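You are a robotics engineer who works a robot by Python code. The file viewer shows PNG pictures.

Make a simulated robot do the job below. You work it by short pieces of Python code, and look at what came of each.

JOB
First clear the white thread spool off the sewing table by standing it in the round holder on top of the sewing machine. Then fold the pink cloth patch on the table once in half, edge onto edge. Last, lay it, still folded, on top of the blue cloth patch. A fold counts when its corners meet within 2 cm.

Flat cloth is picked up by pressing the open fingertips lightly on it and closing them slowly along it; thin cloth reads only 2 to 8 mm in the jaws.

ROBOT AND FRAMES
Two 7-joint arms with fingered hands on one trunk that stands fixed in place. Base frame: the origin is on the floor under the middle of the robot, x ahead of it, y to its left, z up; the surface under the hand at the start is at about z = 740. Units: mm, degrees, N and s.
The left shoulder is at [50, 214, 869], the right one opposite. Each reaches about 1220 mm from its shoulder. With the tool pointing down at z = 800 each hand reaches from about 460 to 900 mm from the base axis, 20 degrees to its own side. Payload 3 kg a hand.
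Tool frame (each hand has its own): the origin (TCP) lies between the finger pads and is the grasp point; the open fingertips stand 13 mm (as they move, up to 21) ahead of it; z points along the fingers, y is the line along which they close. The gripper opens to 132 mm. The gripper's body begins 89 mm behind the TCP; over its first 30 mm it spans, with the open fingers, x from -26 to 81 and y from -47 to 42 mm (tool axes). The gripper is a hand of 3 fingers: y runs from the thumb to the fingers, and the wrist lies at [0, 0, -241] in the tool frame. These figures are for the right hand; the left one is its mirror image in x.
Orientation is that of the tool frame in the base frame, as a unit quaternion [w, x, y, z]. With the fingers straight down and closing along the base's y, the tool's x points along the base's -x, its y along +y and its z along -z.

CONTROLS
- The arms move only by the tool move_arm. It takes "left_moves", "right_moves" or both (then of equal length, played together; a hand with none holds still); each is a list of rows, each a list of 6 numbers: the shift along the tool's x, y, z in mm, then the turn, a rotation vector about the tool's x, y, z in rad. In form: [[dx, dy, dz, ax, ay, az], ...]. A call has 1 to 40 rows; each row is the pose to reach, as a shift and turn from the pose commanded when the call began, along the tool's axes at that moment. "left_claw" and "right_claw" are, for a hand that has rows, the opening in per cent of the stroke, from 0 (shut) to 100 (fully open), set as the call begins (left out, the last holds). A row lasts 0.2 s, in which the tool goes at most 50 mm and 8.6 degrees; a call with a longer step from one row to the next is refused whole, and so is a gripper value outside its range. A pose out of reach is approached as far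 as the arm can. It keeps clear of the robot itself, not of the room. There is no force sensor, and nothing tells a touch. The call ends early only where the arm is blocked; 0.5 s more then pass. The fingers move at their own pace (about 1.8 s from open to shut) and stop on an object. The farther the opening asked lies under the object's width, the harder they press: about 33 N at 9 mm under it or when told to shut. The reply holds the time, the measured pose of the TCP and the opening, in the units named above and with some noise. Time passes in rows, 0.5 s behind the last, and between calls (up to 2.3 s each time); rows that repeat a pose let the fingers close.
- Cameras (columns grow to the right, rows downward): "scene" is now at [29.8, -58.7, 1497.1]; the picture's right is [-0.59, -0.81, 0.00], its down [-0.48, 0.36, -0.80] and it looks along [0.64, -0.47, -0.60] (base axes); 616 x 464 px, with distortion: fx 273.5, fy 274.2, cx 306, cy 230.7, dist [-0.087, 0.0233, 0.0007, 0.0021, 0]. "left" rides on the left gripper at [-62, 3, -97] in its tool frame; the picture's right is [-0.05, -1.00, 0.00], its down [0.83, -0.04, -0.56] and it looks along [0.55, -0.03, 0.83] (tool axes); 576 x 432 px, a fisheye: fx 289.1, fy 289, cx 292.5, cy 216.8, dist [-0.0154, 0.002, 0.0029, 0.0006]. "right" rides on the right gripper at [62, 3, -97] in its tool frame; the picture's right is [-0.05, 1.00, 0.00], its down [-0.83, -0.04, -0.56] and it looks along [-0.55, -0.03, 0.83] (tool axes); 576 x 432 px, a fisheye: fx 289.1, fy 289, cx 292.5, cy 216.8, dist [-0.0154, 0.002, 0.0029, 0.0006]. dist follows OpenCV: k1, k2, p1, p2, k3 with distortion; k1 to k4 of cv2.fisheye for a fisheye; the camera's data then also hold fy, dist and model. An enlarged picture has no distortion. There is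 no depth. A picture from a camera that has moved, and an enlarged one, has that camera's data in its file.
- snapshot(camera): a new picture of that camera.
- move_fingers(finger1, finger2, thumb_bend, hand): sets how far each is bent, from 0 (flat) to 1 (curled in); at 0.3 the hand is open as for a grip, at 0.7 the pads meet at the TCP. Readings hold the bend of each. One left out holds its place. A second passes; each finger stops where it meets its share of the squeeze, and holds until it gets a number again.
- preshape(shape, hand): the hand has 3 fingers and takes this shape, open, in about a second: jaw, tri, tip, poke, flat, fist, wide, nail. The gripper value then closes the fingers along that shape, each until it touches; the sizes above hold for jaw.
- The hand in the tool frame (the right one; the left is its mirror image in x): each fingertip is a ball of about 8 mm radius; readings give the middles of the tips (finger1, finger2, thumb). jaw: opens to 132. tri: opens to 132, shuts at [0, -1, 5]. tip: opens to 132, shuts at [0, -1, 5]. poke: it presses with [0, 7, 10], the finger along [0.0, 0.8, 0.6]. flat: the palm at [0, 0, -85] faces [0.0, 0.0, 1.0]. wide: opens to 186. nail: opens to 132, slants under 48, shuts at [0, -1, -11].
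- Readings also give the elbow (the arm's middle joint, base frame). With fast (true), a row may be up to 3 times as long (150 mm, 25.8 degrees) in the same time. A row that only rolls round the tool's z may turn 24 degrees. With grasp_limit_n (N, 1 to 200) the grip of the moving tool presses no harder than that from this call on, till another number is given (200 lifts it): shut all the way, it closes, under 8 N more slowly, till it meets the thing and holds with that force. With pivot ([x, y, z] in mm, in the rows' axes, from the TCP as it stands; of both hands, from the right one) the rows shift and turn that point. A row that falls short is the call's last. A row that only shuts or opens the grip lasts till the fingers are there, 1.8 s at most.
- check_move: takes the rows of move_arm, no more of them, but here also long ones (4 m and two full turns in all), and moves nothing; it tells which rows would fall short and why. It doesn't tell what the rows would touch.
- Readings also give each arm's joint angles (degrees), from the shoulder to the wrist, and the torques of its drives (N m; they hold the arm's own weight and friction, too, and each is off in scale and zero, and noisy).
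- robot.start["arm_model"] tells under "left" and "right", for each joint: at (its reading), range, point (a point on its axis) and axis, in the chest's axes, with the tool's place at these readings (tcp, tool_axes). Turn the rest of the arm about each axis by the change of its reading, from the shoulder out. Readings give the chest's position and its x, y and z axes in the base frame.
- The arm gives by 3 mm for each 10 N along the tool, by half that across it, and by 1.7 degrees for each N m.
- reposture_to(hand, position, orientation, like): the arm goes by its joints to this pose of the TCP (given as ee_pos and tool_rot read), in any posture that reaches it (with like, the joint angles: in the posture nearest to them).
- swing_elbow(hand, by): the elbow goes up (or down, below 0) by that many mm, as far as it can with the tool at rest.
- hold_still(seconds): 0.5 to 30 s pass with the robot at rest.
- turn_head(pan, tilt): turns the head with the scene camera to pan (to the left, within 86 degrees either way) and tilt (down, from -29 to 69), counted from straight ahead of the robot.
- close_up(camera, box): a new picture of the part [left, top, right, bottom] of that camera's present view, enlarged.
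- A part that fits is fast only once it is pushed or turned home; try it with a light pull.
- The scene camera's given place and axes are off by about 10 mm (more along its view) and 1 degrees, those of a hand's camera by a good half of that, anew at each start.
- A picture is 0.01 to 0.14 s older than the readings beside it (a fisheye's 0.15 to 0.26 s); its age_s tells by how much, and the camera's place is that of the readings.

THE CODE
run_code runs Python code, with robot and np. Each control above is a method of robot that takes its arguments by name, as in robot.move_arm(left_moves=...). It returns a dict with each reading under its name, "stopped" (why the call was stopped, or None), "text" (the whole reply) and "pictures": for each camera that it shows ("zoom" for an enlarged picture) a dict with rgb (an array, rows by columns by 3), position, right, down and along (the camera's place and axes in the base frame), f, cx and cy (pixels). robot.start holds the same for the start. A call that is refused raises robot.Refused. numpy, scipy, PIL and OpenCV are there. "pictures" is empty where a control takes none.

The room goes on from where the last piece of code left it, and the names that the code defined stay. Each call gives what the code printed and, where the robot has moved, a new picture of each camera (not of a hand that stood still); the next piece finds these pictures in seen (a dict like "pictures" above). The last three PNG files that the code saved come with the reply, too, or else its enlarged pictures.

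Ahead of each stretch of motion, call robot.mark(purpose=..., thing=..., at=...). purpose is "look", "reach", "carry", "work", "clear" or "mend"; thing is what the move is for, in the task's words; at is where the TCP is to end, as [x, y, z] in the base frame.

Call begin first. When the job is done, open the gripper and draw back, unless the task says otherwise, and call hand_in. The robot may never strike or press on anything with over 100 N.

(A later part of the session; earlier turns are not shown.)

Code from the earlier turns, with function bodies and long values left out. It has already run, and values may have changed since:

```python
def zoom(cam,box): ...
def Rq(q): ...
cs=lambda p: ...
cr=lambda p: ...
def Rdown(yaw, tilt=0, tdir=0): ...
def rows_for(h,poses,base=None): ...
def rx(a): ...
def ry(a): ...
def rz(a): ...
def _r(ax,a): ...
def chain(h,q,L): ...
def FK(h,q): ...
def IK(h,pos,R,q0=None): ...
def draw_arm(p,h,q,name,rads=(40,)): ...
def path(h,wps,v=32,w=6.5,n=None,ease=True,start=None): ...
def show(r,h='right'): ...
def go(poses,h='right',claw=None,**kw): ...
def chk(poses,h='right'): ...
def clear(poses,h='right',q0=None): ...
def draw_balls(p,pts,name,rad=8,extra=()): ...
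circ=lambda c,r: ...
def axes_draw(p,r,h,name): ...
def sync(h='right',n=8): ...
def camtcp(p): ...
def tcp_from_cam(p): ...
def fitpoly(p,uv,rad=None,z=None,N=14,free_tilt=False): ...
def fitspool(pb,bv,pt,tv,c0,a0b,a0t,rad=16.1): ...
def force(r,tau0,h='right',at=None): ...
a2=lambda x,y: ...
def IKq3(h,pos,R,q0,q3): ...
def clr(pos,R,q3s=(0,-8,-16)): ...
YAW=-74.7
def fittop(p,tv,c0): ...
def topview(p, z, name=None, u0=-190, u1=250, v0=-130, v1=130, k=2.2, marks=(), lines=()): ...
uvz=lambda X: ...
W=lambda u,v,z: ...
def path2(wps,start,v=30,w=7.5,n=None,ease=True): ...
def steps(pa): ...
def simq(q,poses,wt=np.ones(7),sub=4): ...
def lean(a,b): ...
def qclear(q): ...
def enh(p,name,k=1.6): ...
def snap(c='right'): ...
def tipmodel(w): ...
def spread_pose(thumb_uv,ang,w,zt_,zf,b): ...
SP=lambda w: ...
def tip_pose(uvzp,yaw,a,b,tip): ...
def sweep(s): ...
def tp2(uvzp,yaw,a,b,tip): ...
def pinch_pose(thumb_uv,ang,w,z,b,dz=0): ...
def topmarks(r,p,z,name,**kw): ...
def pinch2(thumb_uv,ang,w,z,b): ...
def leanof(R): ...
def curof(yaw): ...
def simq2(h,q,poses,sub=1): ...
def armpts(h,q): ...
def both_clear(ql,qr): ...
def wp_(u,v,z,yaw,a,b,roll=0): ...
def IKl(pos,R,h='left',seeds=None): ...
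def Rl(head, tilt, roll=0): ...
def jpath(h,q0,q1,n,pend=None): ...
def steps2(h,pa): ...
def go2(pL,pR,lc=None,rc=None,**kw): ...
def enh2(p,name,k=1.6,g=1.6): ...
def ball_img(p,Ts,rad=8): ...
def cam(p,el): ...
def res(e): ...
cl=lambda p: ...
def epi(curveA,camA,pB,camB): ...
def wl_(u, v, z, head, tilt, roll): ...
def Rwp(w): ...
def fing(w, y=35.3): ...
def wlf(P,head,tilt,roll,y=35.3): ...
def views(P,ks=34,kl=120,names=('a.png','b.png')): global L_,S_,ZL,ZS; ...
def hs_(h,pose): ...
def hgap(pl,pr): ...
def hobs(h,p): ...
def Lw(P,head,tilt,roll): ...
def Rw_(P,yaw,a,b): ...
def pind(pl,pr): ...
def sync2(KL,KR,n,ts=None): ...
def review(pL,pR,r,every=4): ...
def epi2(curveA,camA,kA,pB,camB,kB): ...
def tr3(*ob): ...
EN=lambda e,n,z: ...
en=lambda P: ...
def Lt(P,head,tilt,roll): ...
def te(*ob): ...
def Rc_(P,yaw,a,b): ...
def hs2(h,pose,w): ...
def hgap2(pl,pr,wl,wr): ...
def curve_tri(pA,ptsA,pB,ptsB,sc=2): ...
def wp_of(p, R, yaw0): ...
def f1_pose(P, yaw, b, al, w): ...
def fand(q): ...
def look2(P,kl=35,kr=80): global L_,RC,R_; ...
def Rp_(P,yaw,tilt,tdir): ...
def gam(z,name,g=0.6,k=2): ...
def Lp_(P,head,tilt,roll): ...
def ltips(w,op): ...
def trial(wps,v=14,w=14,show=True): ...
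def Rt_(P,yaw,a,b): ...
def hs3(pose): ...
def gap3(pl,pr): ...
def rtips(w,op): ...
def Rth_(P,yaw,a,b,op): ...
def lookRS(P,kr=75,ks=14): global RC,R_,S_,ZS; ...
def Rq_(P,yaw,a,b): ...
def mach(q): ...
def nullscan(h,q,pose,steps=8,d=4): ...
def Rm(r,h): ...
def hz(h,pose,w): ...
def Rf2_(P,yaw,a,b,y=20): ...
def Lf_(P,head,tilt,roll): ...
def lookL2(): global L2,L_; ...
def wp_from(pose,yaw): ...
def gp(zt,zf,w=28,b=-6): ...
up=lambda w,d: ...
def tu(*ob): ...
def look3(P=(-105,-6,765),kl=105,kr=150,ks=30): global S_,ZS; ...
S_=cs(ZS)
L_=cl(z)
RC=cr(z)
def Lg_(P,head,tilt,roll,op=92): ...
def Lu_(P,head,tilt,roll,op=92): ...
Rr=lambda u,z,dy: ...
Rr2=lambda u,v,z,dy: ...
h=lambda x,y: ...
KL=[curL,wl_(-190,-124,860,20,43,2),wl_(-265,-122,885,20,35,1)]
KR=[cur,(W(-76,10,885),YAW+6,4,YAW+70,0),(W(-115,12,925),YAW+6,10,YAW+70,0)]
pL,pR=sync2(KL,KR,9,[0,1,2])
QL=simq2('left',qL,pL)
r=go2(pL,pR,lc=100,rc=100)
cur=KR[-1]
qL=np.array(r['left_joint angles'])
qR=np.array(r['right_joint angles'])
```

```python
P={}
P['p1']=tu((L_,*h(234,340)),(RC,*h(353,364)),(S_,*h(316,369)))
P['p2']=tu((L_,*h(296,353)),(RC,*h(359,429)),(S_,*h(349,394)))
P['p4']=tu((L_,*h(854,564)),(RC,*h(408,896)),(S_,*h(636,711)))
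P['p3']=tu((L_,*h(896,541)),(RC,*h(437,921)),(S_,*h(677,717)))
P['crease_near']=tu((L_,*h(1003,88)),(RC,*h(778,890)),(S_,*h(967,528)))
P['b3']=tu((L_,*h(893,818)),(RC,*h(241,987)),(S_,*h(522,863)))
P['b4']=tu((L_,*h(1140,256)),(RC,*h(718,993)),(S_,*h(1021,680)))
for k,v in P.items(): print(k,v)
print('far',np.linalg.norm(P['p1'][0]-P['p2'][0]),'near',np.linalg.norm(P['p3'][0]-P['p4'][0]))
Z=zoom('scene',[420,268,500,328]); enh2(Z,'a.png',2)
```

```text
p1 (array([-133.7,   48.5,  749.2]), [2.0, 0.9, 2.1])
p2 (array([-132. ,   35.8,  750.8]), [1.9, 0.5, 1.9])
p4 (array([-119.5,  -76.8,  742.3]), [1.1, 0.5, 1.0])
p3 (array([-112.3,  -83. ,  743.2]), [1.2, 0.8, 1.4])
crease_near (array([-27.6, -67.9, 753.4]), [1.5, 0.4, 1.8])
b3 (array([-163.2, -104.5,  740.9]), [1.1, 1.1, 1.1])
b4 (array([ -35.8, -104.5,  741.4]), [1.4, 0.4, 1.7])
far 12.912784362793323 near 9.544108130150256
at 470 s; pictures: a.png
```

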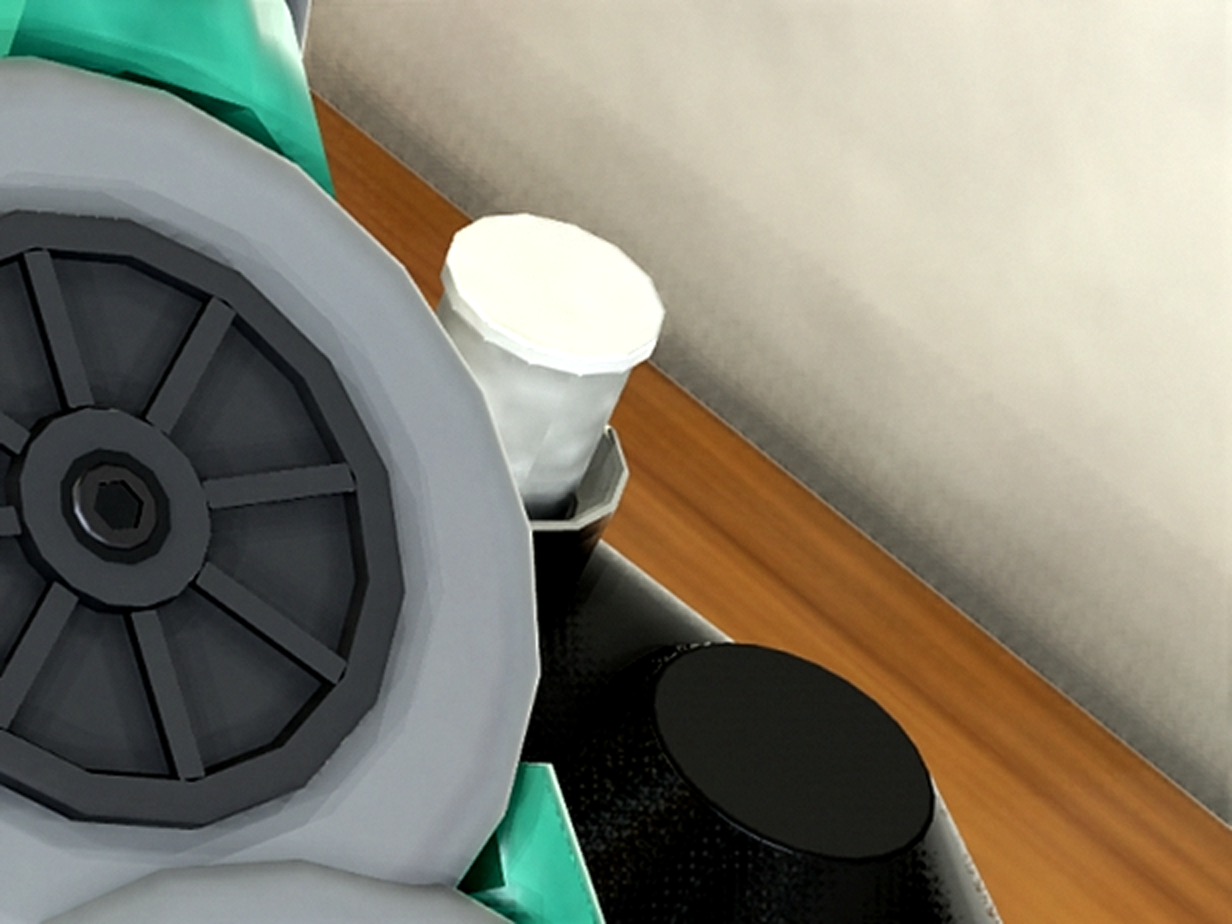

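Request:
hand_in()

```text
Handed in.
```

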